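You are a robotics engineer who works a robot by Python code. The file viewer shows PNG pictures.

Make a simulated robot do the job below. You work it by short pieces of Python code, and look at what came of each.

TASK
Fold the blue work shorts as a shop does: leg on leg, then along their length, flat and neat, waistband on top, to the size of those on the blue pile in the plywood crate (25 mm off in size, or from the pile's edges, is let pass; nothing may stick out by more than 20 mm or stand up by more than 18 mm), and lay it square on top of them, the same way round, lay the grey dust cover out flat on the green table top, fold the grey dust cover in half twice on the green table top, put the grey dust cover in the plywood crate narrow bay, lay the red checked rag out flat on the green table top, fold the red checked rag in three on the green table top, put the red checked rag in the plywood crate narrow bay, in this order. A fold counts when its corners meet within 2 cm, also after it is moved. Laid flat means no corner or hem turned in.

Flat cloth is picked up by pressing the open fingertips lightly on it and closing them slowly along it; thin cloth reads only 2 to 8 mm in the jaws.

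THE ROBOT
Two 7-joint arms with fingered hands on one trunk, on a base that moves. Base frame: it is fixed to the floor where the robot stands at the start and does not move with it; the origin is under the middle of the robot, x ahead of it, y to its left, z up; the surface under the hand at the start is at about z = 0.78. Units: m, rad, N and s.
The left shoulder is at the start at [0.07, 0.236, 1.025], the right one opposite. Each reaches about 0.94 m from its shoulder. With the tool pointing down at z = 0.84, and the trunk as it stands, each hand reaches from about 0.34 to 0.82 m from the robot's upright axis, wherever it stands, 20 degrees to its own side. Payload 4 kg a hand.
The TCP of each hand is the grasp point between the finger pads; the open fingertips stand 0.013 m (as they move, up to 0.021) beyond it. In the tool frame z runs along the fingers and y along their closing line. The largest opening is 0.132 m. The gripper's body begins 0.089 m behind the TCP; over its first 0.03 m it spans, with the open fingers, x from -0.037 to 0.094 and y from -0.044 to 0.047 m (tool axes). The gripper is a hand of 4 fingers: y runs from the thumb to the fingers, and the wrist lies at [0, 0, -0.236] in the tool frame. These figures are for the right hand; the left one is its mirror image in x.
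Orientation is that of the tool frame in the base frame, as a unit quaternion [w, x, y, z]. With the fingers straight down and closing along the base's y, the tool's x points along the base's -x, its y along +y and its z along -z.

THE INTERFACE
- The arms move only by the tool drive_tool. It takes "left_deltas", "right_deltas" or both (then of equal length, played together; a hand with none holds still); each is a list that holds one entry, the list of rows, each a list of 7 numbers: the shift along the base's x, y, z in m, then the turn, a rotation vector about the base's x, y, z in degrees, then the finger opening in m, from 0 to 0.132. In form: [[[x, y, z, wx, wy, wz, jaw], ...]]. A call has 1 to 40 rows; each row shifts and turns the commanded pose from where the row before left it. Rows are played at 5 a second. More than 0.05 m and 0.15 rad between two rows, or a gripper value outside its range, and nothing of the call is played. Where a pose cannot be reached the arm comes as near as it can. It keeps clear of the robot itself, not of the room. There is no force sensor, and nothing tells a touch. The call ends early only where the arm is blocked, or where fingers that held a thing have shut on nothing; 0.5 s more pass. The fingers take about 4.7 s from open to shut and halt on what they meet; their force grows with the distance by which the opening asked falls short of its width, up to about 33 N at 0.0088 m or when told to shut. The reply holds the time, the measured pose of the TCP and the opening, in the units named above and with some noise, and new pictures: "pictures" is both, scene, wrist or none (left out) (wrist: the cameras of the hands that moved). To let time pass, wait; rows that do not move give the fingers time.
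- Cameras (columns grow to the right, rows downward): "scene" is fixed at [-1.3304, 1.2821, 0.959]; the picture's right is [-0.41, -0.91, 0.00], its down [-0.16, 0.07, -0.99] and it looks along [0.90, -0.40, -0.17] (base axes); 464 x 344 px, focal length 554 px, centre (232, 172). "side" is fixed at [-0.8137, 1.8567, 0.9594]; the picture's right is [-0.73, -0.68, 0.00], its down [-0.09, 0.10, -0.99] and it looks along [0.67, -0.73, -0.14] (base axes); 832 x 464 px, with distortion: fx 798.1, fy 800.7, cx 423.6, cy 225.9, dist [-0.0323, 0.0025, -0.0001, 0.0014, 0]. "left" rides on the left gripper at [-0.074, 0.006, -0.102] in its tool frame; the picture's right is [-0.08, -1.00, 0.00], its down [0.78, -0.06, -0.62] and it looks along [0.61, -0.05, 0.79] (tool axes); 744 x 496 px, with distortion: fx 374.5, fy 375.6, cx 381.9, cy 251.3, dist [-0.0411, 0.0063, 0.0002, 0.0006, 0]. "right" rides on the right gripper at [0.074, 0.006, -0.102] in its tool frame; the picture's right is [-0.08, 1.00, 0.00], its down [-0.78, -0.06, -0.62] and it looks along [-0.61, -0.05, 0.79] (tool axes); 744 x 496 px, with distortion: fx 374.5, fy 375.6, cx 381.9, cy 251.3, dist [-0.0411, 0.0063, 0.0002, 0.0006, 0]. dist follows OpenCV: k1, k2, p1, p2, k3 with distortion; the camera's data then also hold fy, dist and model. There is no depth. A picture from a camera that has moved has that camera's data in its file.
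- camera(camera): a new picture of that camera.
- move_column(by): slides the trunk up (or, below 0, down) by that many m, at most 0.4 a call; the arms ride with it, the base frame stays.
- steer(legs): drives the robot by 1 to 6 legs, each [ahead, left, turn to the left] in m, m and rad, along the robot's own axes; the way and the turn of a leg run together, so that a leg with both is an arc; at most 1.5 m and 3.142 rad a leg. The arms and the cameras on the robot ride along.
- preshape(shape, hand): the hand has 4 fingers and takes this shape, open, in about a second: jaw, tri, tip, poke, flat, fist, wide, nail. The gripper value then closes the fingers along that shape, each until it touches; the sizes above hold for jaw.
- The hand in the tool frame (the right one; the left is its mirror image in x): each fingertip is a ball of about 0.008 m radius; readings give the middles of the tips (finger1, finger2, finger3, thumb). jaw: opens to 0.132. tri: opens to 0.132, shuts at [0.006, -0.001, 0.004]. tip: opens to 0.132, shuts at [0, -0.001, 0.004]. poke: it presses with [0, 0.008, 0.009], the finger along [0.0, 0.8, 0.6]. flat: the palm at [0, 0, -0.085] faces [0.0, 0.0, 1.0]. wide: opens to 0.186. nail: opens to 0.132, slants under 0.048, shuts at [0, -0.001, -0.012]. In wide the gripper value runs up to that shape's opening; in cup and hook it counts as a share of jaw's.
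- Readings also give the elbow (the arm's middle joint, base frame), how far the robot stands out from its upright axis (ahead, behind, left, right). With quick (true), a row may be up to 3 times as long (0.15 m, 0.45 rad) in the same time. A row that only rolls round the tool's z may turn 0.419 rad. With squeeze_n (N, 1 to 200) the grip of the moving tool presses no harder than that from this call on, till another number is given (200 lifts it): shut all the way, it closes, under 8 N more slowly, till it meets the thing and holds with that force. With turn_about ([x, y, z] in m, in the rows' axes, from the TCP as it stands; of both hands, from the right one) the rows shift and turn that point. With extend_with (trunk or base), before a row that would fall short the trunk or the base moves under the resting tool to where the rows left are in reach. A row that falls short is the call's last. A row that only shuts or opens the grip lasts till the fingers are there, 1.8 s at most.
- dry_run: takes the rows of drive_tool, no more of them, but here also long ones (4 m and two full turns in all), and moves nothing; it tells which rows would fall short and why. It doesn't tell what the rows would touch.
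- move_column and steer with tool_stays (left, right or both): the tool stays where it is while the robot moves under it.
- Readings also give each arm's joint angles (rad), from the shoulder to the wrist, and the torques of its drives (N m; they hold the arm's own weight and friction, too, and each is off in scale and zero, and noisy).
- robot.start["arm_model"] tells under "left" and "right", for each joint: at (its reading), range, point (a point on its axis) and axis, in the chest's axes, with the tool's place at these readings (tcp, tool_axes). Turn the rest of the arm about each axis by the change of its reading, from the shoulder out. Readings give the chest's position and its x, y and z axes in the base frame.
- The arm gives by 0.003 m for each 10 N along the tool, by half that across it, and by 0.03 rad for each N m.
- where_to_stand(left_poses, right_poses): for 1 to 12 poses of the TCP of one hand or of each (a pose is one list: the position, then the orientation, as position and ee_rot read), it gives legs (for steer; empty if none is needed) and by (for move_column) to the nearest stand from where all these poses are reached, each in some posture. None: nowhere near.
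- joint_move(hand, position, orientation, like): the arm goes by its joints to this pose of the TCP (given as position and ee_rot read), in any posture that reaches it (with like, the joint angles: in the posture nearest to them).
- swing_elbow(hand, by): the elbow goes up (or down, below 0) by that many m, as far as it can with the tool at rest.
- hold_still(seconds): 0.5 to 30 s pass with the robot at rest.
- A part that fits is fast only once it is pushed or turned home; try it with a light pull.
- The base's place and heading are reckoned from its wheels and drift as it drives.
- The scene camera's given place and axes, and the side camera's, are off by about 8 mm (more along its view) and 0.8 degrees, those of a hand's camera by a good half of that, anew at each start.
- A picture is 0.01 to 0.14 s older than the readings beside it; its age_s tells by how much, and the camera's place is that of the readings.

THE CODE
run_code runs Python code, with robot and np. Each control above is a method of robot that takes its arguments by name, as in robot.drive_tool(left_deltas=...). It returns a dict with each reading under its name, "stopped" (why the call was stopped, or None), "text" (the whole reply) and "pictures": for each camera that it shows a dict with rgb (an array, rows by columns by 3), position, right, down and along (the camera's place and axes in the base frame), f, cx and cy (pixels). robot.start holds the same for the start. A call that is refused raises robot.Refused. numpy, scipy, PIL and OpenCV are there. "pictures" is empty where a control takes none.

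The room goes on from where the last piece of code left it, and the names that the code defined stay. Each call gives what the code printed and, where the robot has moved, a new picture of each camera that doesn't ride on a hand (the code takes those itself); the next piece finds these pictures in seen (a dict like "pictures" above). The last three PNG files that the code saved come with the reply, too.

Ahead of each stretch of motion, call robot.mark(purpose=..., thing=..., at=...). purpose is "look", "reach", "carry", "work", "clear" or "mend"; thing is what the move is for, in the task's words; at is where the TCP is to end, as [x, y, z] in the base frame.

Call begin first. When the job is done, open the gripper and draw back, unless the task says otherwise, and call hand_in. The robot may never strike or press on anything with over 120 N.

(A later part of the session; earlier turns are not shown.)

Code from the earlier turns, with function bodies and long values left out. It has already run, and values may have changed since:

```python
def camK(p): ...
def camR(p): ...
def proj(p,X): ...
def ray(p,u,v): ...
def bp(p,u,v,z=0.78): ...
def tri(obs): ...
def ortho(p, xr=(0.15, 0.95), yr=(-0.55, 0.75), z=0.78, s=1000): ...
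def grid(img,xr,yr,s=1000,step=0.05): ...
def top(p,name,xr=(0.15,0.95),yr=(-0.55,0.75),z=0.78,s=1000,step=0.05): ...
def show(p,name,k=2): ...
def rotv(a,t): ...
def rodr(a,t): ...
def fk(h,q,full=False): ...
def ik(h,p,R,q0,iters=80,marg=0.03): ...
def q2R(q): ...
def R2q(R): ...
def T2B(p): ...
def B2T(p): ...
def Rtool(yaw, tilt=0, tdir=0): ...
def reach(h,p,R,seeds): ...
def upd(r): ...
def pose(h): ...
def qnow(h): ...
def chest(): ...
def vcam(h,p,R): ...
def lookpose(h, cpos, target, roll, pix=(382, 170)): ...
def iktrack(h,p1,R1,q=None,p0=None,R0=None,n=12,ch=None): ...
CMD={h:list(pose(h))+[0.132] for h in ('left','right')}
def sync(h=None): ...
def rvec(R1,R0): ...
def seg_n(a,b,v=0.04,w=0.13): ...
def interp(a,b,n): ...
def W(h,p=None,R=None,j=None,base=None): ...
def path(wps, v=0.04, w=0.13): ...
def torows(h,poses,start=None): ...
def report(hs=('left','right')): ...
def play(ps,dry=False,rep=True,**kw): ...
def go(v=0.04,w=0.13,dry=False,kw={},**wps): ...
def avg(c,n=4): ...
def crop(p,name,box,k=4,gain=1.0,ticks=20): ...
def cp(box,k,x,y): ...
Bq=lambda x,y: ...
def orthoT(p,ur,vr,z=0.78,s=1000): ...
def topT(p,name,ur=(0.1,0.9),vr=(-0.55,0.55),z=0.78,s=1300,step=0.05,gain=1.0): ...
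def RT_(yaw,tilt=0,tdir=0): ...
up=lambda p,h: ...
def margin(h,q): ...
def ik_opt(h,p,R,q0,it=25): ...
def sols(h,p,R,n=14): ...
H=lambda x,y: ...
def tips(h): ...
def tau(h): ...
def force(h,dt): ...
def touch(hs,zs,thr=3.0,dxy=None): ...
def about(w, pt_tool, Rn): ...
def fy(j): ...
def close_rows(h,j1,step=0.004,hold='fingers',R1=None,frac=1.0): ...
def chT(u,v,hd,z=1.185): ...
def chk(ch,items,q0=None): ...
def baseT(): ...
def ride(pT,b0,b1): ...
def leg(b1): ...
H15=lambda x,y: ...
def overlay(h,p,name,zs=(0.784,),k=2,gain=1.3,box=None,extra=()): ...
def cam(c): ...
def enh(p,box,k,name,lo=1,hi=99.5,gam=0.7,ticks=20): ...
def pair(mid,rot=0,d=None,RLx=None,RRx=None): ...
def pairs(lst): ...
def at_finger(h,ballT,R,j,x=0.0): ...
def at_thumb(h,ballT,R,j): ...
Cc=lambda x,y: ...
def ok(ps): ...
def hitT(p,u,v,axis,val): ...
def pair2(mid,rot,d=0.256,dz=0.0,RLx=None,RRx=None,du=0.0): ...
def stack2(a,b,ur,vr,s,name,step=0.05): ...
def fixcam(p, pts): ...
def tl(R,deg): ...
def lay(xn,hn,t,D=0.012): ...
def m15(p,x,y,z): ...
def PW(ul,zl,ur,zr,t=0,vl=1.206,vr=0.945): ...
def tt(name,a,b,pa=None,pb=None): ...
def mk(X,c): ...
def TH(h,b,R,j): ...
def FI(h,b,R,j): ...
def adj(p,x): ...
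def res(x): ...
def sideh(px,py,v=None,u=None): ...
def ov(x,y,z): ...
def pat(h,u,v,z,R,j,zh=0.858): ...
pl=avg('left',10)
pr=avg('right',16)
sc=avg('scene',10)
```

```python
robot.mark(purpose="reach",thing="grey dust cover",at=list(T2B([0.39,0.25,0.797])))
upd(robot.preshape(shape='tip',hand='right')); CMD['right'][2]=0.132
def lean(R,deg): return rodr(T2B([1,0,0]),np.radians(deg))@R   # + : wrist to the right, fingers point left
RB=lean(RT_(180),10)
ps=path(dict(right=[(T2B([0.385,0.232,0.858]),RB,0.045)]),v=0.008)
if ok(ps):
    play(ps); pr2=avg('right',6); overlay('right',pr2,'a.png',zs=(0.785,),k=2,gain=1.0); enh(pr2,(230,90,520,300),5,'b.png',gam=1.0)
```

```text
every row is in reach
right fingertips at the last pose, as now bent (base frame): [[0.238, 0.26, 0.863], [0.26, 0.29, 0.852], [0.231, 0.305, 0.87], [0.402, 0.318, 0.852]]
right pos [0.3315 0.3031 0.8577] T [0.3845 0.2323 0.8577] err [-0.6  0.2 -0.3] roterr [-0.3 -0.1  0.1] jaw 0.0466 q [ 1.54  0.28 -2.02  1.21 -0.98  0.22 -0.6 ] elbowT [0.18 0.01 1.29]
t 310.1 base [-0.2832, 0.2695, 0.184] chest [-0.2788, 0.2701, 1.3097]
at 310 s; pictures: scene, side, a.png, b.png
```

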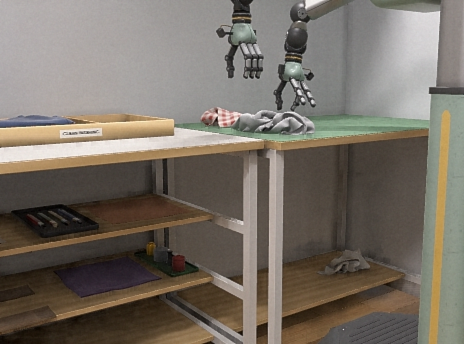

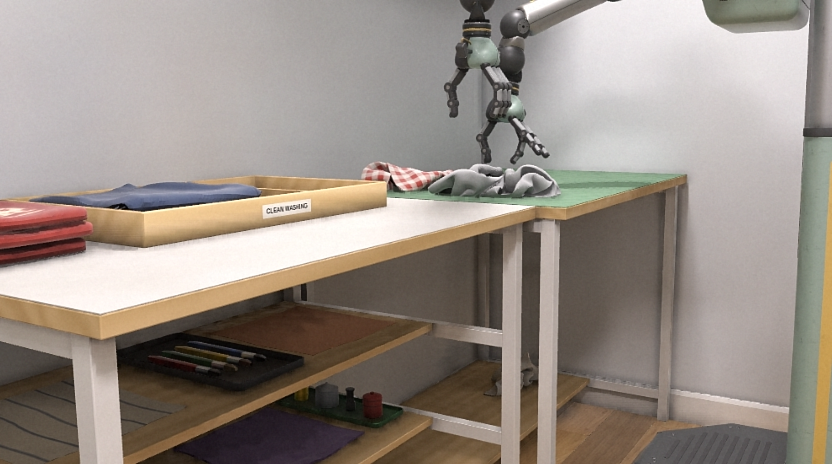

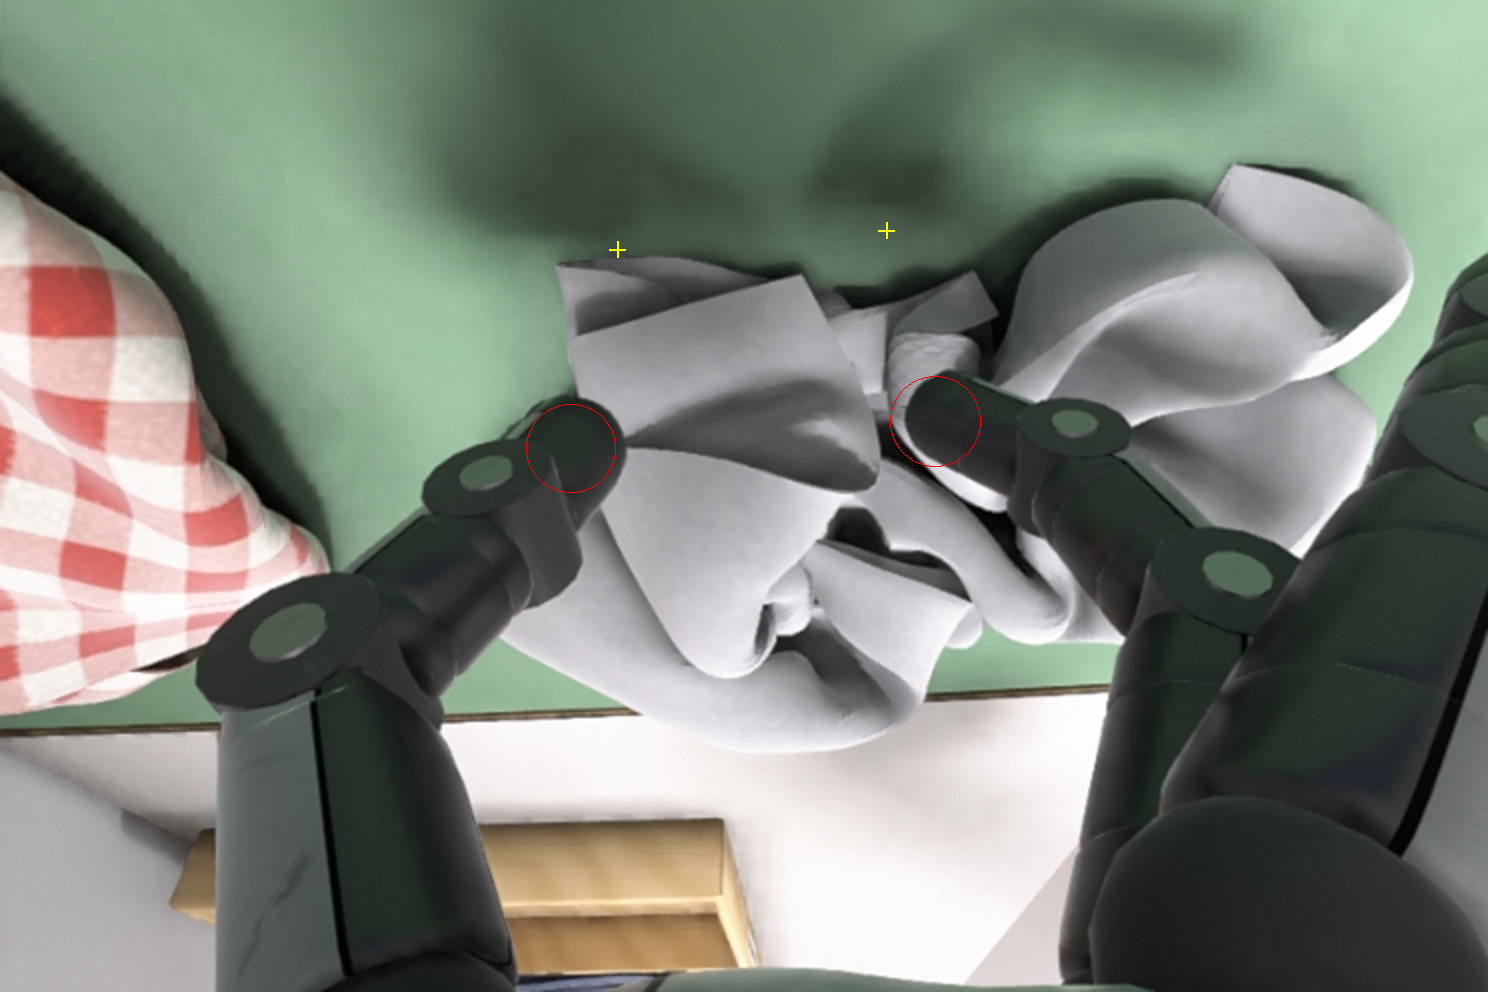

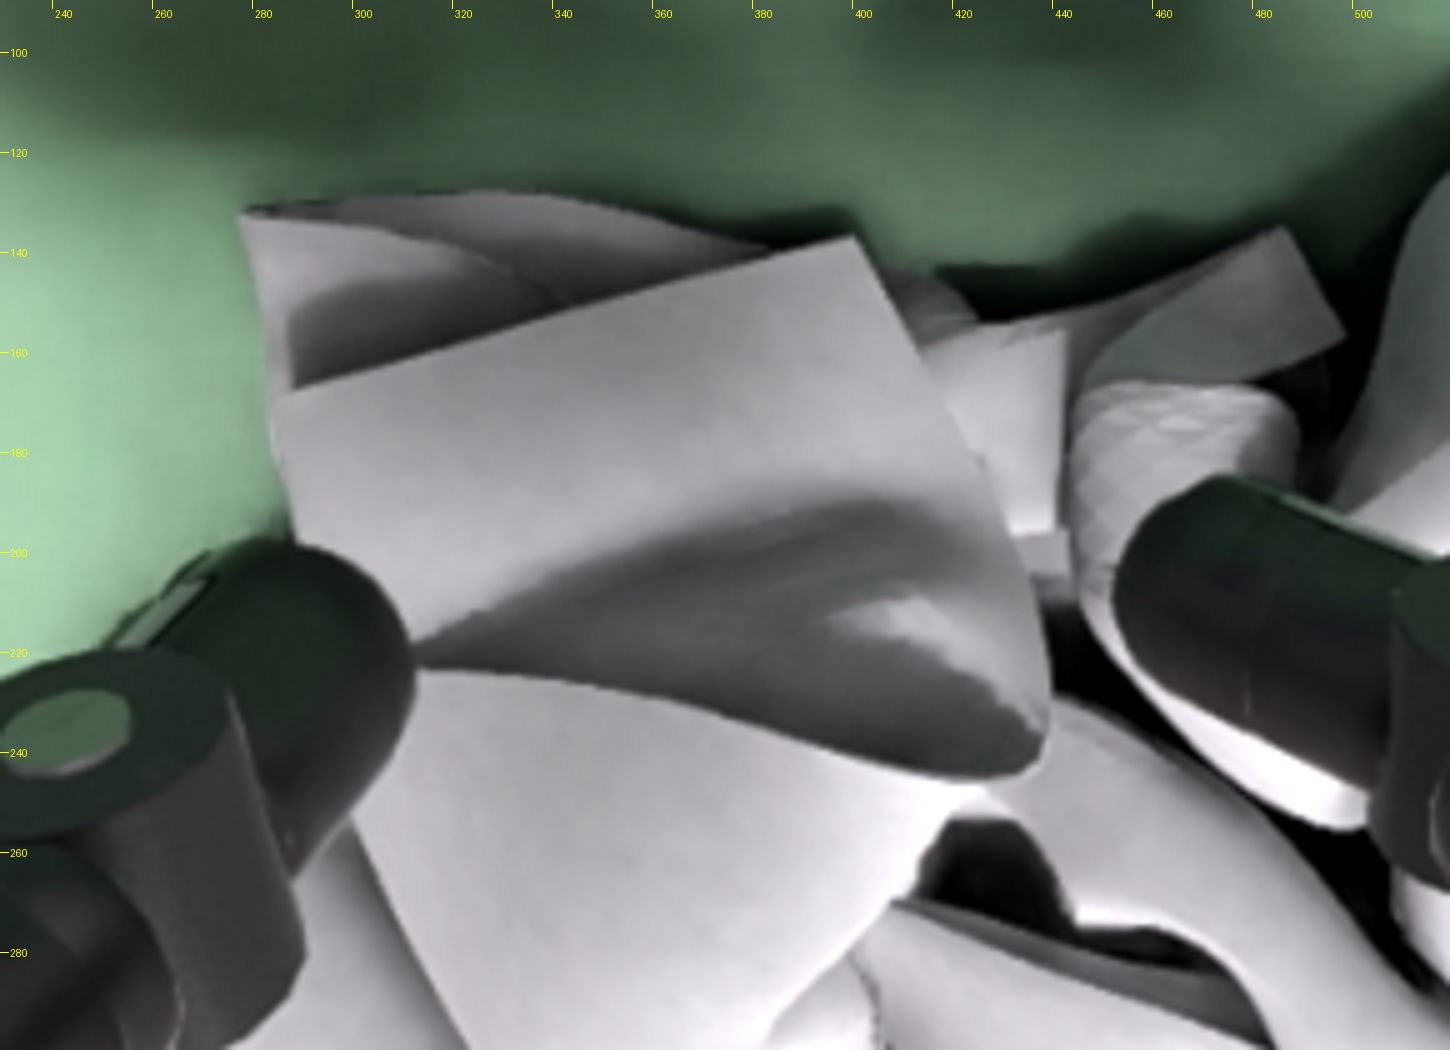

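```python
B_=tt('B',(345,131),(400.5,136.5),pr,pr2)
tt('edge1 end',(270.5,149.5),(285,168.5),pr,pr2)
tt('C',(268.5,128),(277.5,132),pr,pr2)
tt('D',(400,131),(486,134.5),pr,pr2)
tt('curl',(366,184),(439,230),pr,pr2)
tt('under corner',(372,143),(443,155),pr,pr2)
tt('E',(476,97.5),H(1233,163),pr,pr2)
for uv in [(340,128),(385,138),(415,145),(425,154)]: print(np.round(B2T(bp(pr2,*uv,0.783)),3))
```

```text
B [0.375 0.241 0.789] [array([-0.3,  0.3]), array([ 0.5, -0.5])]
edge1 end [0.432 0.247 0.799] [array([ 0.3, -0. ]), array([-0.5,  0.1])]
C [0.434 0.235 0.785] [array([-0.2,  0.1]), array([ 0.3, -0.1])]
D [0.333 0.245 0.785] [array([-0.4,  0.5]), array([ 0.7, -0.8])]
curl [0.36  0.267 0.827] [array([-0.6,  0.4]), array([ 0.9, -0.7])]
under corner [0.355 0.25  0.793] [array([-0.3,  0.3]), array([ 0.5, -0.5])]
E [0.275 0.225 0.78 ] [array([-0.3,  0.6]), array([ 0.6, -1. ])]
[0.404 0.237 0.783]
[0.383 0.244 0.783]
[0.368 0.25  0.783]
[0.363 0.255 0.783]
at 310 s; pictures: none, as the robot has not moved
```

```python
RB=lean(RT_(183,3,180),9)
w1=FI('right',[0.360,0.247,0.815],RB,0.028); w2=FI('right',[0.360,0.251,0.797],RB,0.028)
ps=path(dict(right=[w1,w2]),v=[0.012,0.007])
if ok(ps):
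    play(ps); t0=tau('right'); z0=CMD['right'][0][2]
    touch(['right'],[z0-0.004,z0-0.007,z0-0.009],thr=2.5)
    print(np.round([B2T(t) for t in tips('right')],3))
    pr2=avg('right',3); enh(pr2,(220,100,540,320),4,'b.png',gam=0.9)
```

```text
every row is in reach
right fingertips at the last pose, as now bent (base frame): [[0.232, 0.272, 0.813], [0.295, 0.315, 0.796], [0.221, 0.316, 0.82], [0.356, 0.331, 0.795]]
right pos [0.324  0.3221 0.8004] T [0.3808 0.2524 0.8004] err [-1.   0.7 -0.6] roterr [ 0.2 -0.  -0.2] jaw 0.0275 q [ 1.43  0.15 -2.08  0.99 -0.95  0.29 -0.69] elbowT [0.18 0.06 1.25]
t 312.0 base [-0.2832, 0.2695, 0.184] chest [-0.2791, 0.2702, 1.3097]
right cmd 0.7969978508049556 z 0.7968 F [0.2 0.1 1.1] tipz [-0.0112  0.0051 -0.0059  0.0032] jaw 0.0275
right cmd 0.7939978508049556 z 0.7959 F [0.7 1.1 4.5] tipz [-0.0106  0.0051 -0.0059  0.0034] jaw 0.0286
[[0.282 0.222 0.806]
 [0.359 0.252 0.792]
 [0.287 0.269 0.809]
 [0.405 0.254 0.792]]
at 313 s; pictures: scene, side, b.png
```

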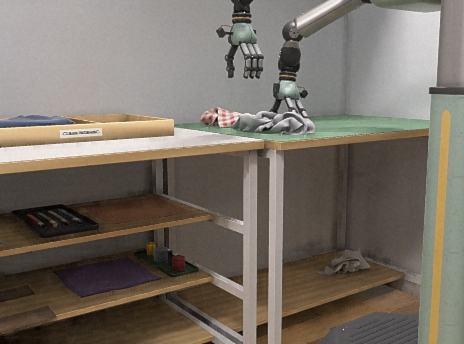

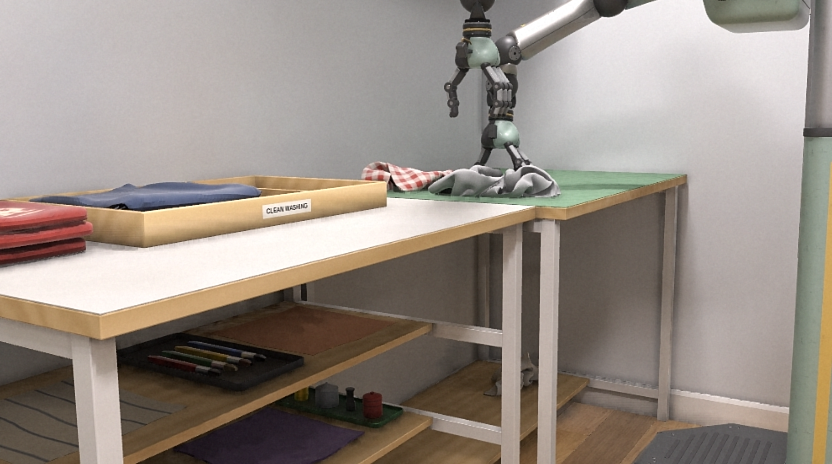

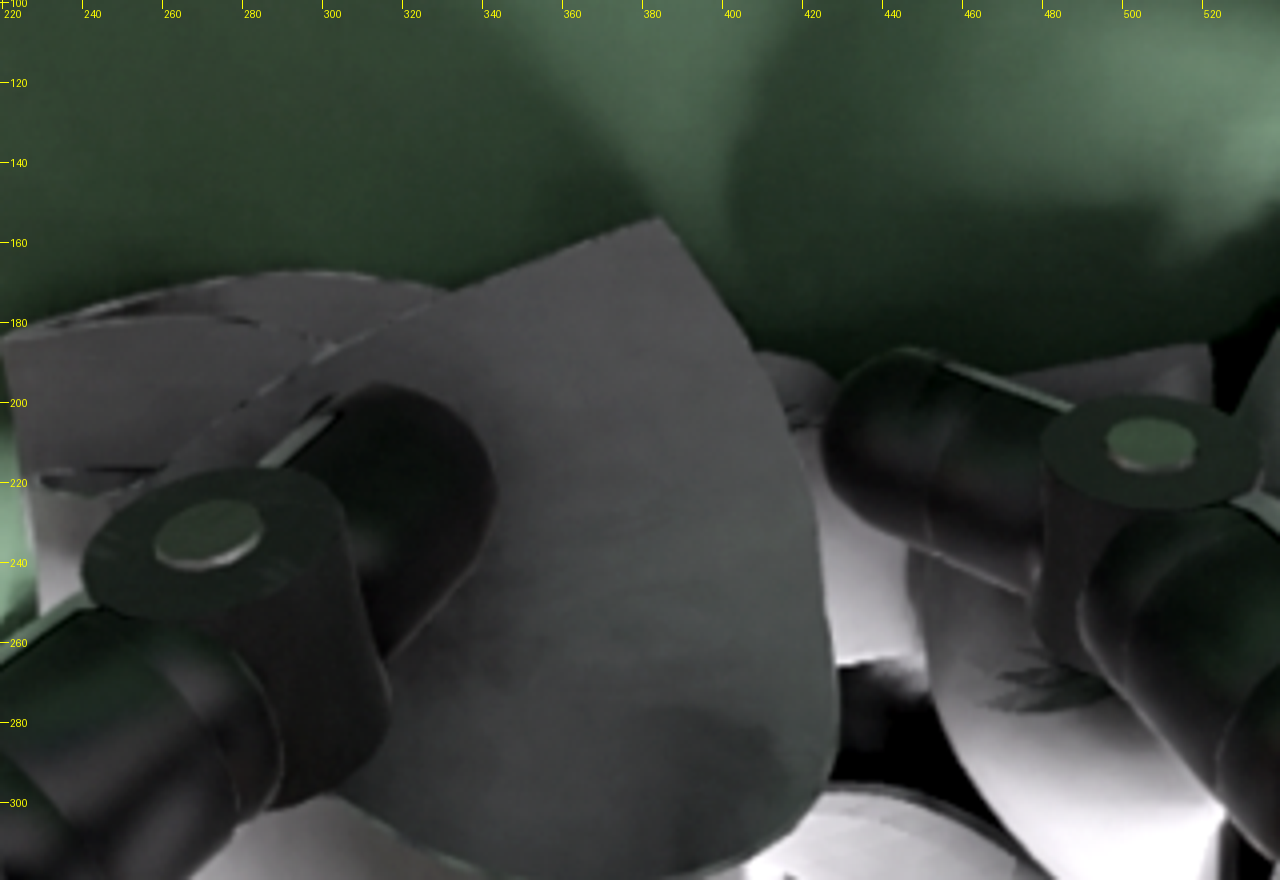

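```python
p0,R0,_=CMD['right']
p1=p0+T2B([0.0,0.004,0.004])
rows=[(p1,R0,0.024),(p1,R0,0.019),(p1,R0,0.014),(p1,R0,0.009),(p1,R0,0.0),(p1,R0,0.0)]
play(dict(right=rows),squeeze_n=200)
pr2=avg('right',2); enh(pr2,(220,100,540,320),4,'a.png',gam=0.9)
robot.mark(purpose="work",thing="grey dust cover",at=list(T2B([0.40,0.12,1.1])))
go(right=[(p1+T2B([0.0,-0.02,0.035]),R0,0.0)],v=0.01)
pr2=avg('right',2); enh(pr2,(150,60,600,400),3,'b.png',gam=0.9); pl=avg('left',2); show(pl,'c.png',1.5)
```

```text
right pos [0.3234 0.3256 0.7968] T [0.3809 0.2559 0.7968] err [-0.8  0.3 -1.2] roterr [-0.2 -0.  -0.1] jaw 0.0122 q [ 1.42  0.13 -2.08  0.96 -0.95  0.3  -0.69] elbowT [0.18 0.06 1.24]
t 315.4 base [-0.2832, 0.2695, 0.184] chest [-0.2792, 0.2702, 1.3098]
right pos [0.3271 0.3061 0.8321] T [0.3807 0.2361 0.8321] err [-1.1  0.4 -0.9] roterr [-0.2 -0.1 -0.1] jaw 0.0119 q [ 1.49  0.22 -2.05  1.09 -0.99  0.28 -0.68] elbowT [0.18 0.03 1.27]
t 316.9 base [-0.2832, 0.2695, 0.184] chest [-0.2791, 0.27, 1.3098]
at 317 s; pictures: scene, side, a.png, b.png, c.png
```

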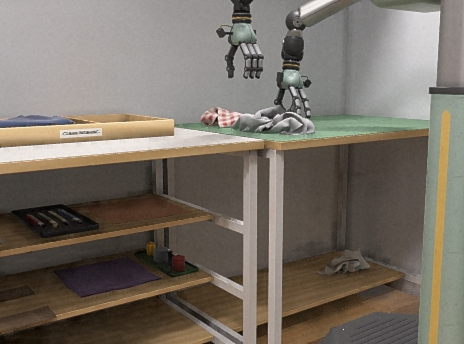

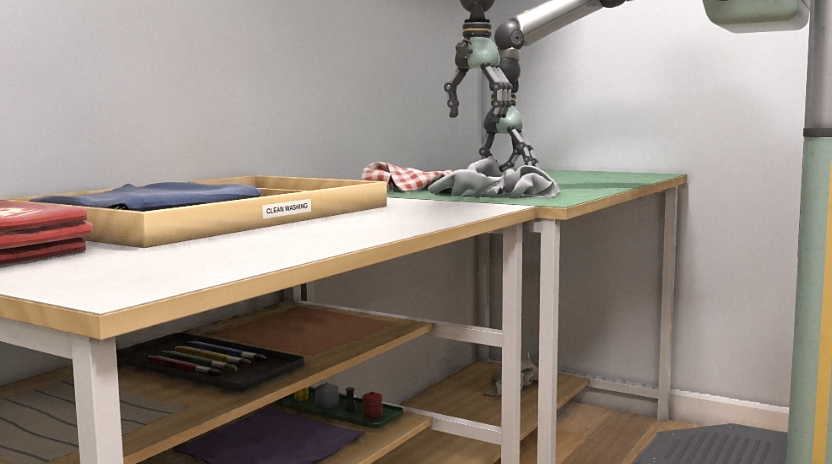

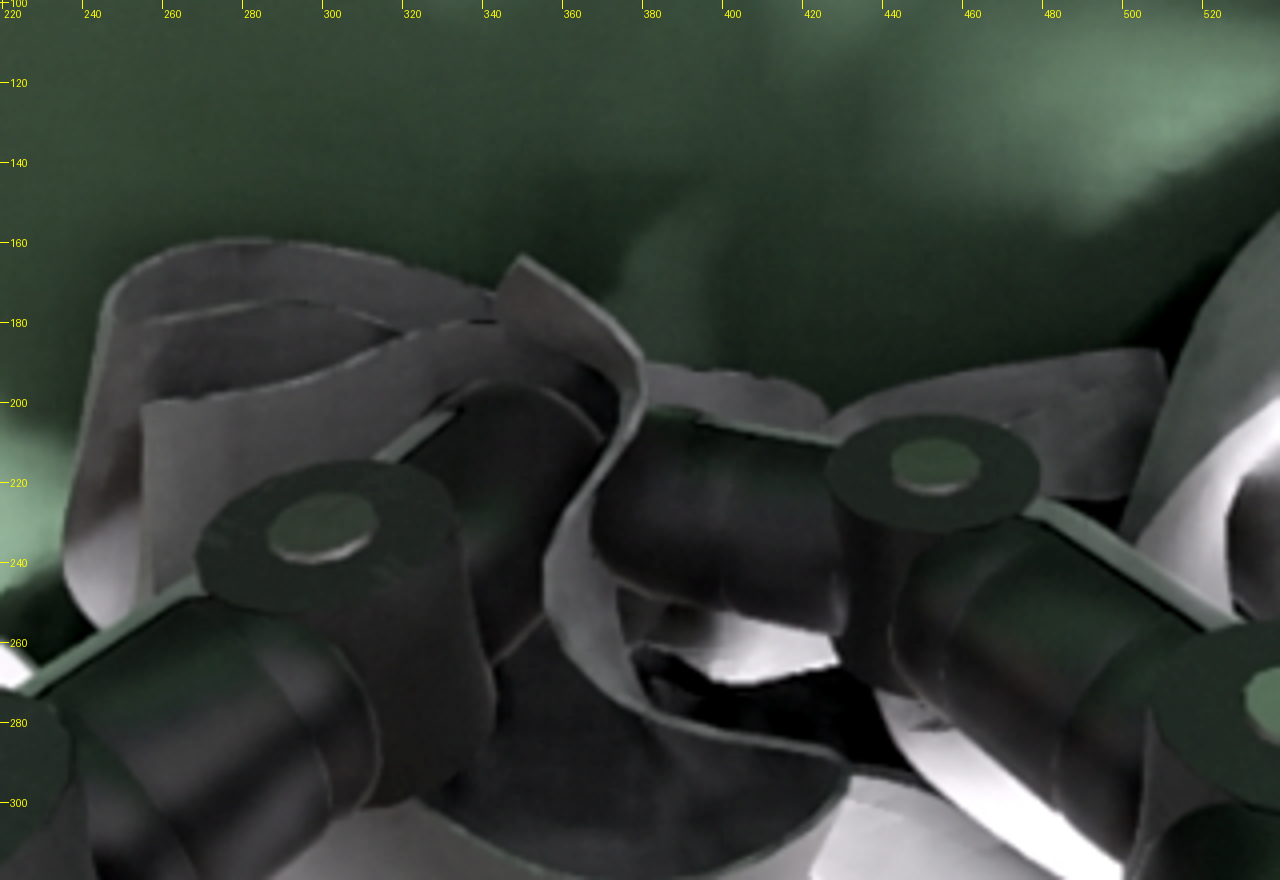

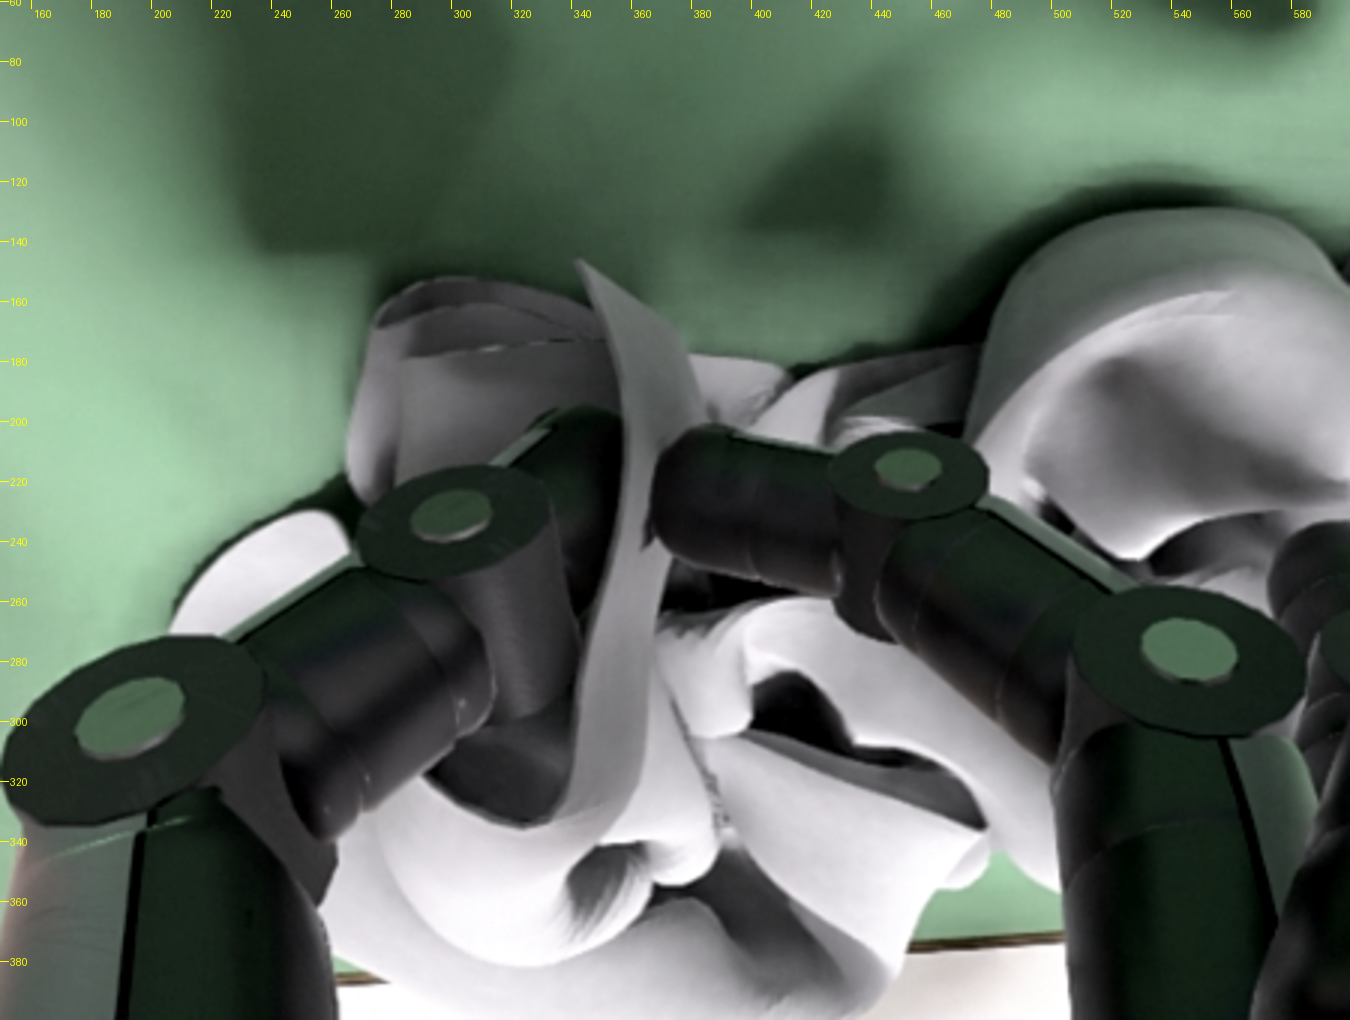

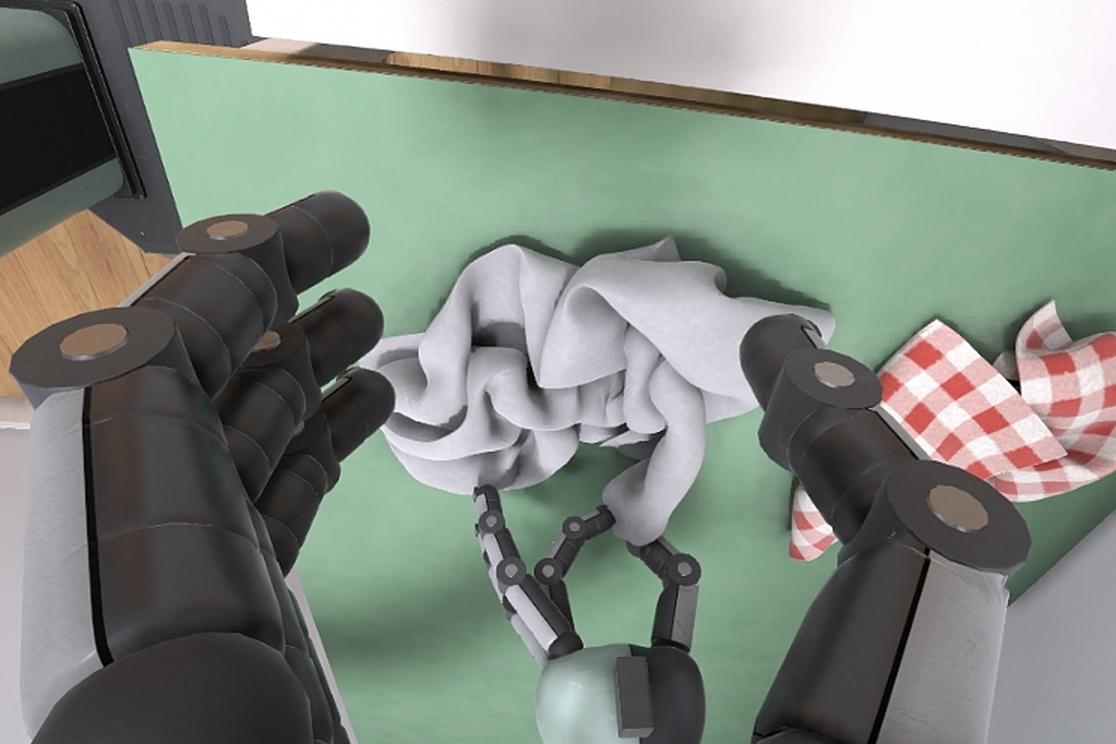

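```python
R1=lean(RT_(180),20); R2=lean(RT_(180),35)
ps=path(dict(right=[(T2B([0.375,0.20,0.93]),RB,0.0),(T2B([0.36,0.15,1.10]),R1,0.0),(T2B([0.35,0.12,1.25]),R2,0.0)]),v=0.03)
print(len(ps['right']))
if ok(ps):
    play(ps)
    pl=avg('left',3); pr=avg('right',3); show(pl,'a.png',1.5); show(pr,'b.png',1.5); ps_=avg('side',4); crop(ps_,'c.png',(360,0,680,240),4,1.0)
```

```text
16
every row is in reach
right fingertips at the last pose, as now bent (base frame): [[0.244, 0.154, 1.233], [0.318, 0.186, 1.25], [0.239, 0.192, 1.259], [0.331, 0.19, 1.247]]
right pos [0.3185 0.1864 1.2494] T [0.3489 0.1204 1.2494] err [-1.2  0.1 -0.6] roterr [-0.   0.1 -0.1] jaw 0.0117 q [ 2.2   0.81 -1.93  1.49 -1.22  0.88 -0.69] elbowT [ 0.06 -0.15  1.46]
t 321.5 base [-0.2832, 0.2695, 0.184] chest [-0.2792, 0.269, 1.31]
at 323 s; pictures: scene, side, a.png, b.png, c.png
```

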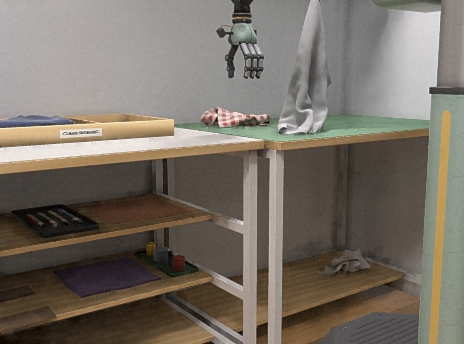

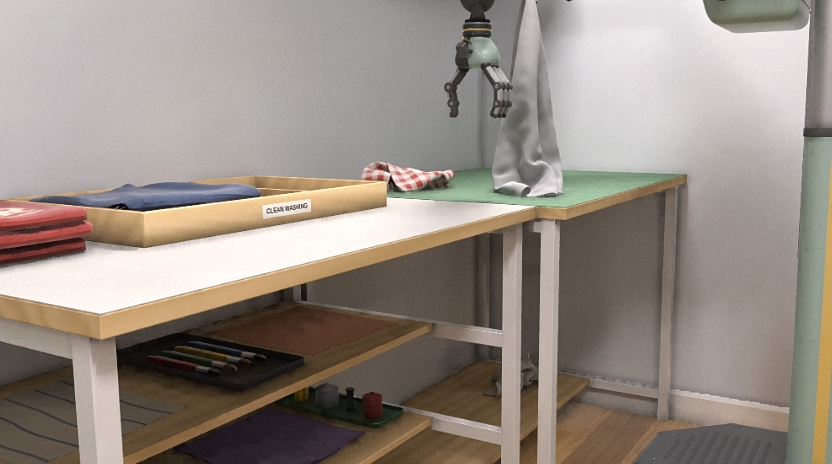

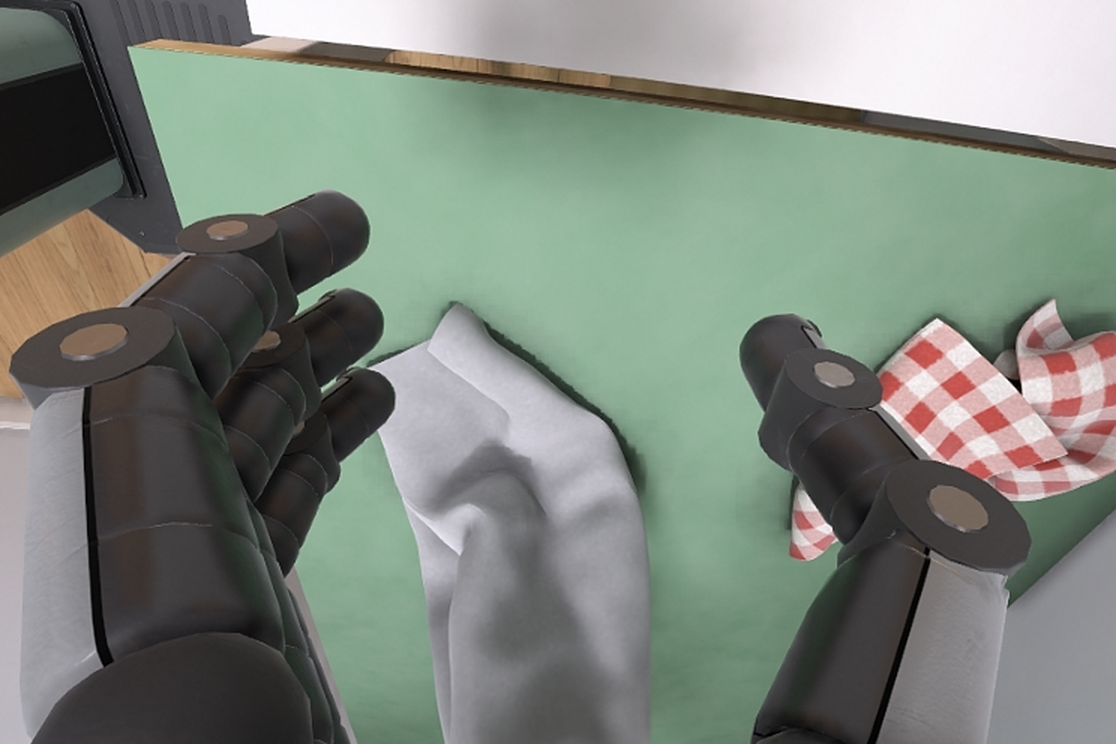

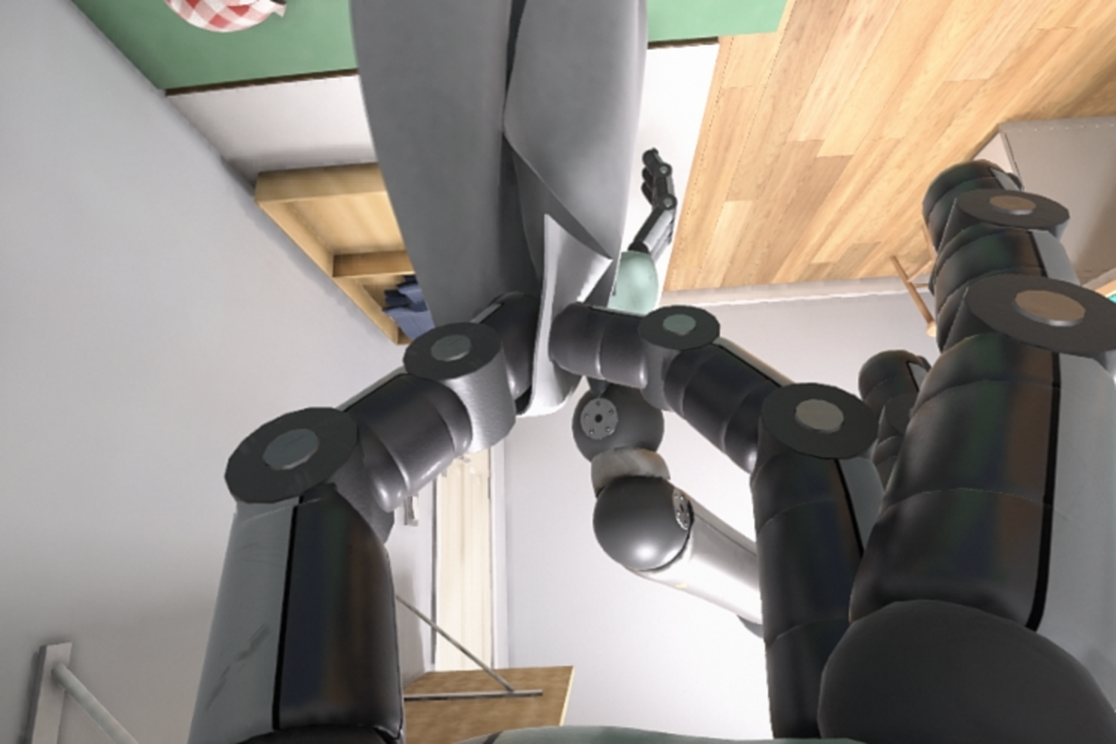

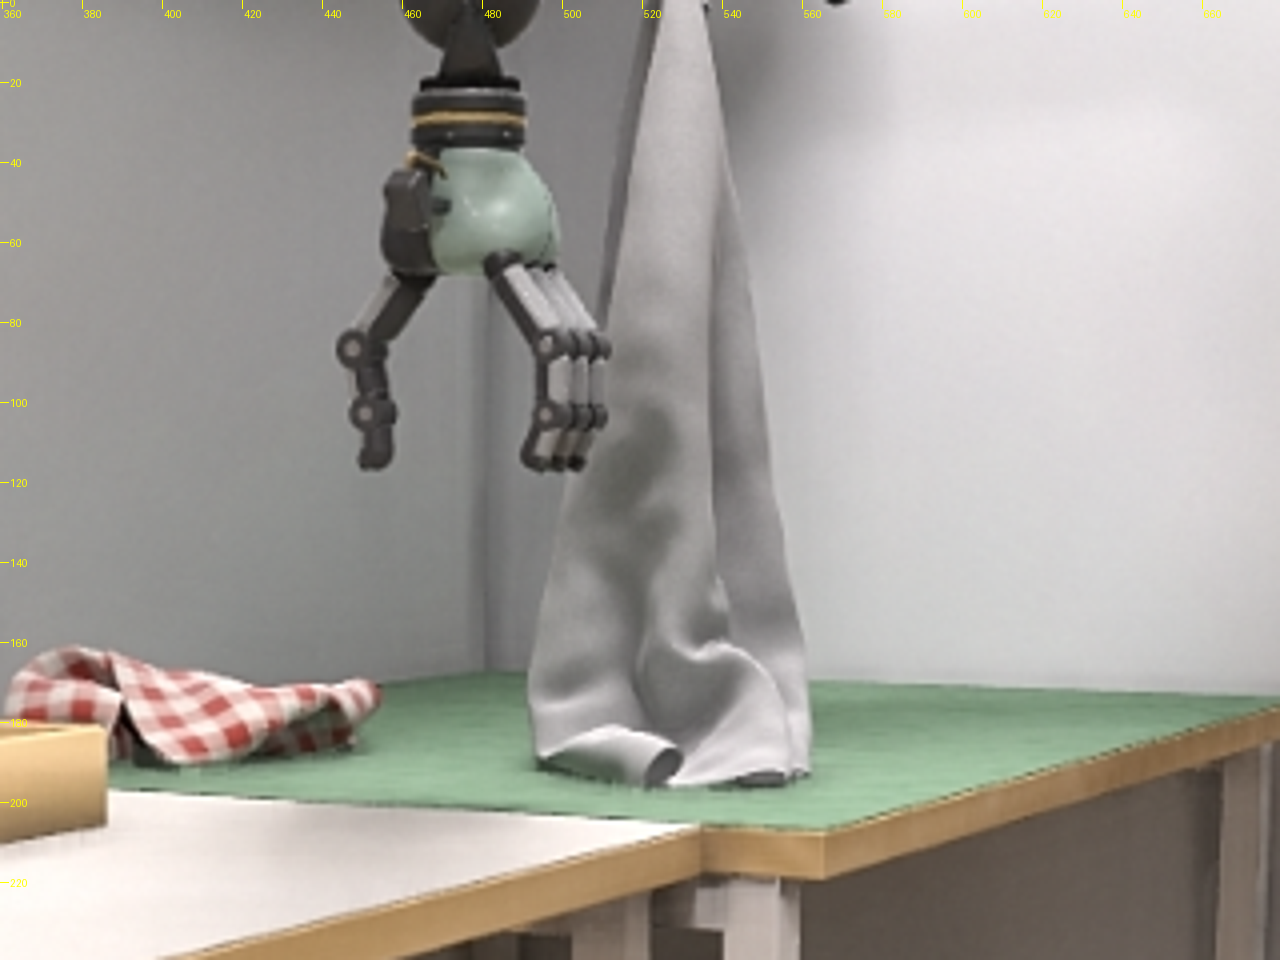

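```python
r=upd(robot.move_column(by=0.145)); sync(); report()
pl=avg('left',3); pr=avg('right',2); show(pl,'a.png',1.5); sc=avg('scene',4); crop(sc,'b.png',(220,0,400,150),6,1.0); ps_=avg('side',4); crop(ps_,'c.png',(420,0,640,220),5,1.0)
```

```text
left pos [0.237  0.5232 1.1106] T [0.3349 0.4666 1.1106] err [0. 0. 0.] roterr [0. 0. 0.] jaw 0.0823 q [ 1.78  0.48 -1.98  1.62 -1.25  0.16 -0.41] elbowT [0.17 0.68 1.51]
right pos [0.3191 0.1864 1.3937] T [0.3494 0.1203 1.3937] err [0. 0. 0.] roterr [0. 0. 0.] jaw 0.0117 q [ 2.2   0.81 -1.93  1.49 -1.23  0.87 -0.69] elbowT [ 0.06 -0.15  1.6 ]
t 326.9 base [-0.2832, 0.2695, 0.184] chest [-0.2784, 0.2689, 1.4552]
at 329 s; pictures: scene, side, a.png, b.png, c.png
```

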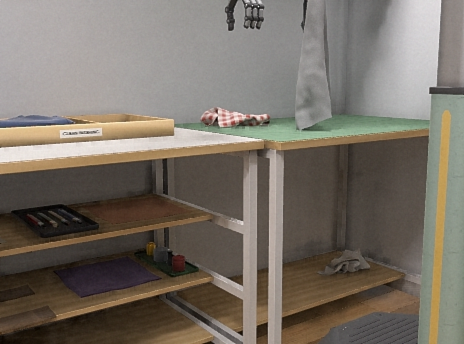

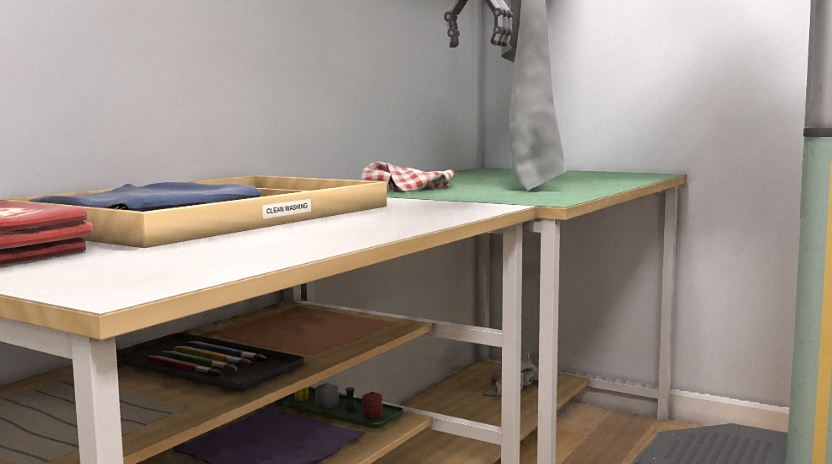

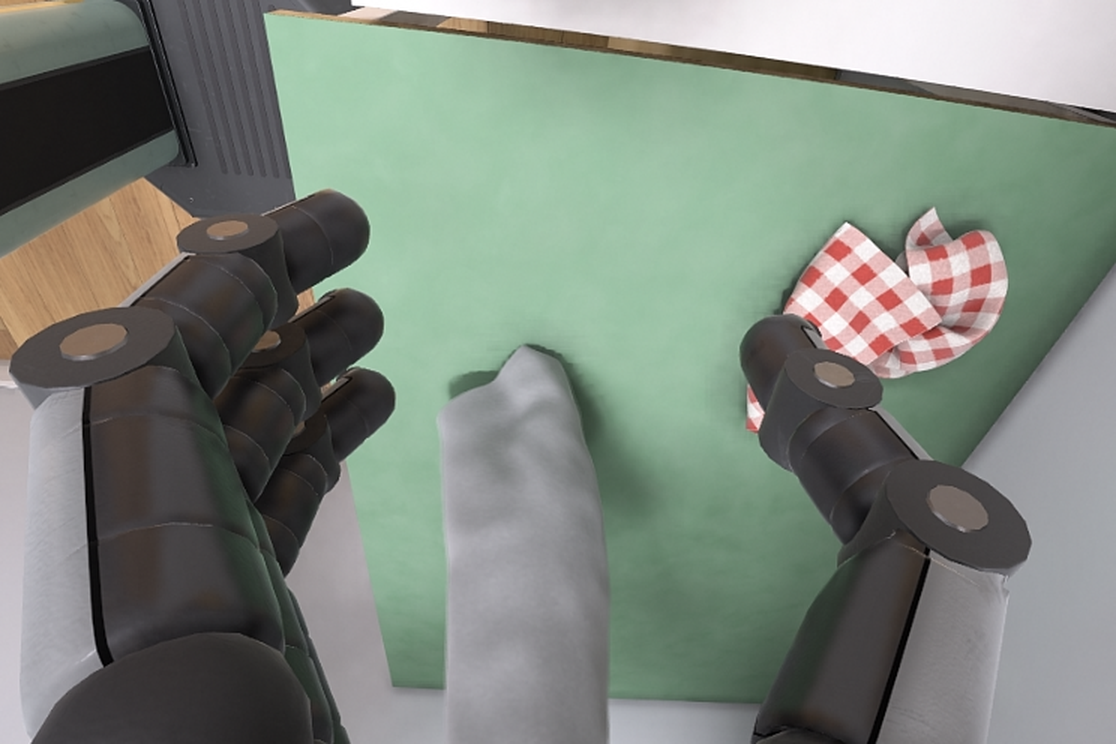

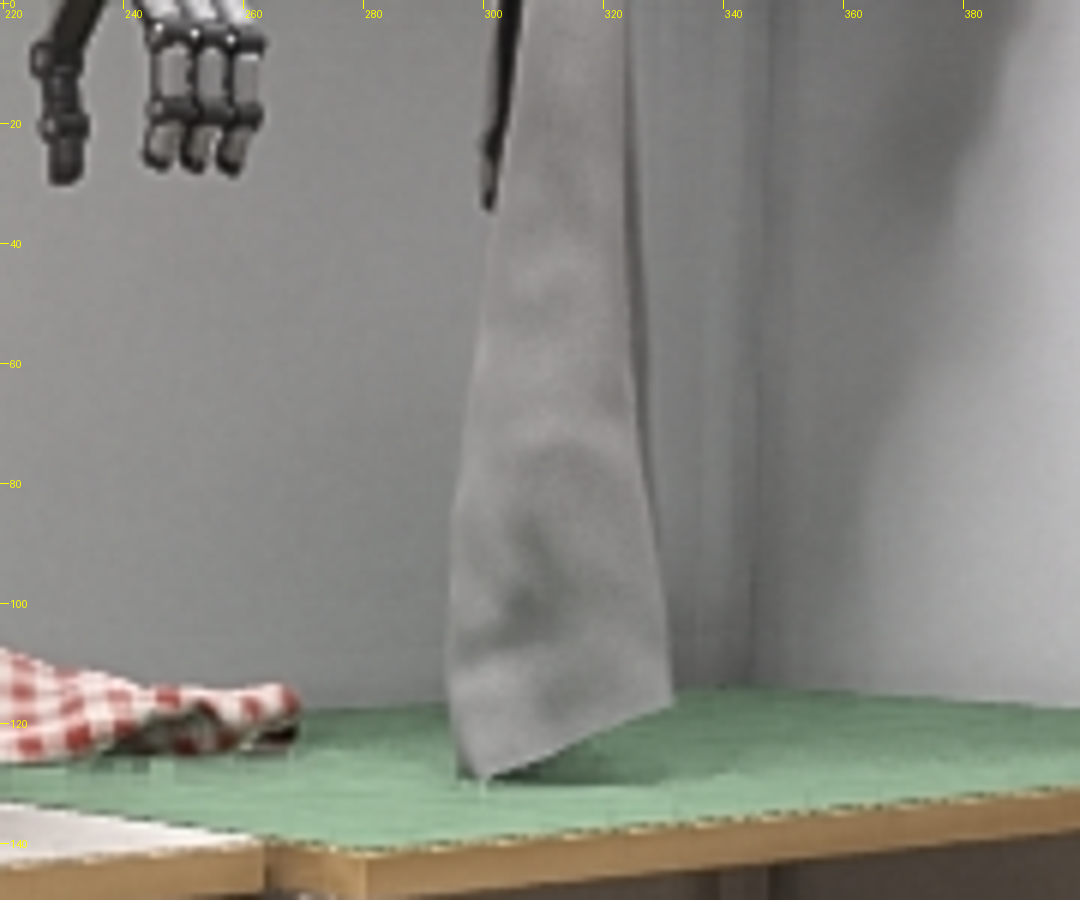

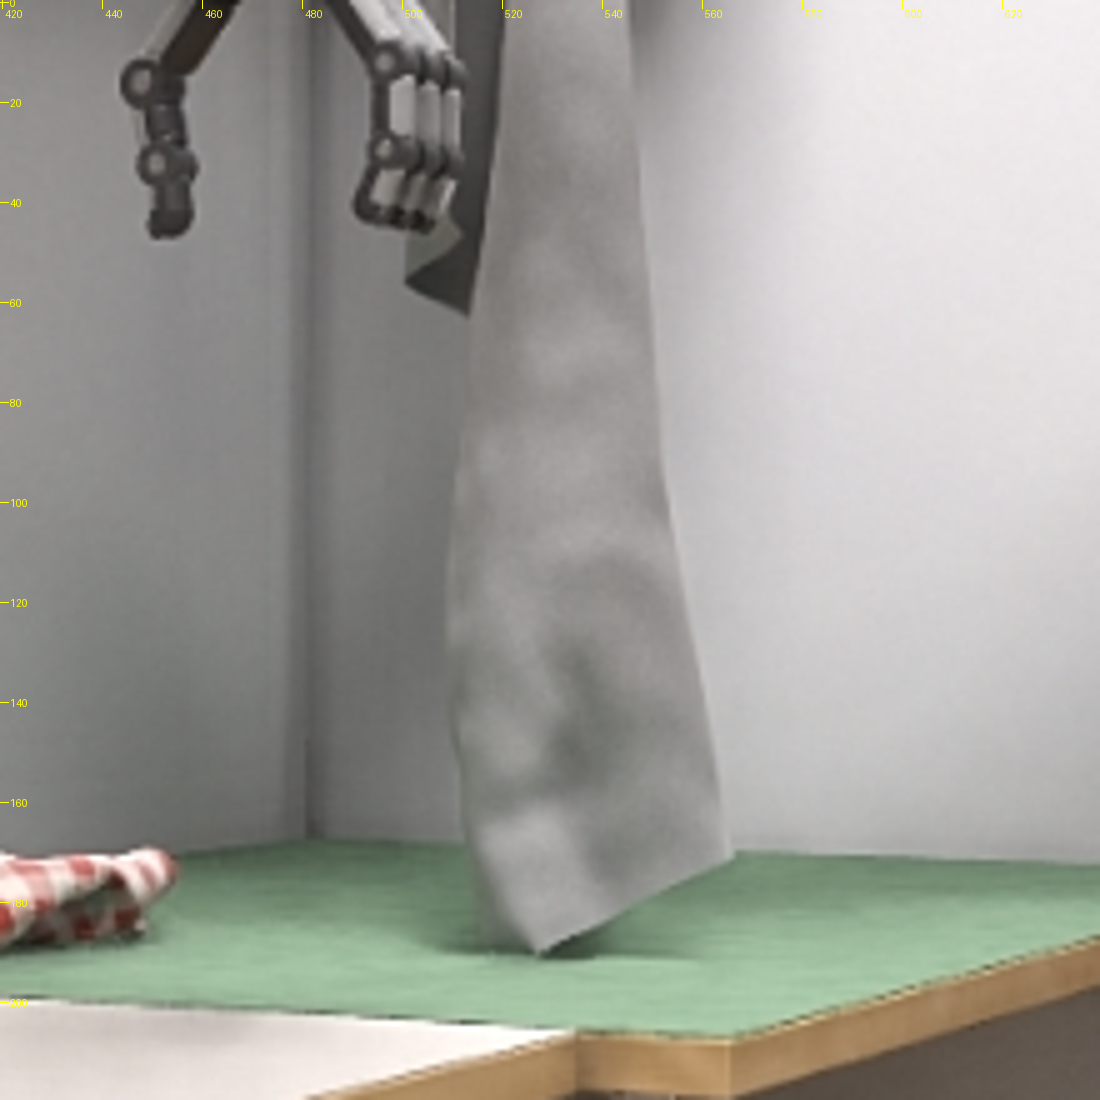

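```python
TL=tips('left'); print(np.round([B2T(t) for t in TL],3))
print([np.round(proj(ps_,t),1) for t in TL],[np.round(proj(sc,t),1) for t in TL])
sS=fixcam(ps_,[(TL[3],(453.8,43.0)),(TL[0],(493.5,40.5)),(T2B([0.13,0.488,0.78]),(565.5,207))])
sC=fixcam(sc,[(TL[3],(230,27.5)),(TL[0],(245.5,25.3)),(T2B([0.13,0.488,0.78]),(280,141.5))])
for nm,a,b in [('fold pt',(500.5,56),(300.5,34)),('corner',(511.5,47),(302,27)),('low',(527.5,190.3),(300,129.3)),('near',(566.3,170.5),(331.5,117))]:
    X,e=tri([(sS,*a),(sC,*b)]); print(nm,np.round(B2T(X),3),e)
print(tt('low',H15(527,345),(527.5,190.3),pl,sS), tt('near',H15(440,412),(566.3,170.5),pl,sS))
show(pr,'a.png',1.5); enh(ps_,(480,10,540,80),14,'b.png')
```

```text
[[0.284 0.489 1.106]
 [0.285 0.466 1.105]
 [0.286 0.443 1.105]
 [0.385 0.467 1.106]]
[array([504.8,  41.7]), array([509.2,  43. ]), array([513.7,  44. ]), array([466. ,  44.6])] [array([255.2,  25.5]), array([261.1,  26.2]), array([267. ,  26.7]), array([241. ,  28.1])]
rot deg [ 0.4886 -0.5564 -0.7178] [array([1.1, 1.4]), array([0.1, 0.5]), array([-1.2, -1.9])]
rot deg [ 0.59   -0.3195 -0.952 ] [array([1. , 1.1]), array([-0.4,  0.5]), array([-0.6, -1.5])]
fold pt [0.445 0.116 1.105] [array([ 0. , -0.2]), array([-0. ,  0.2])]
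corner [0.397 0.153 1.124] [array([ 0. , -0.6]), array([-0. ,  0.5])]
low [0.32  0.231 0.78 ] [array([ 0. , -0.1]), array([-0. ,  0.1])]
near [0.254 0.149 0.822] [array([0. , 0.5]), array([-0. , -0.3])]
low [0.315 0.239 0.781] [array([ 0.8, -0.4]), array([ 0.5, -0.2])]
near [0.239 0.188 0.826] [array([ 0.2, -0.1]), array([ 0.1, -0.1])]
[0.2621 0.296  0.7814] [0.1977 0.2313 0.8263]
at 329 s; pictures: a.png, b.png
```

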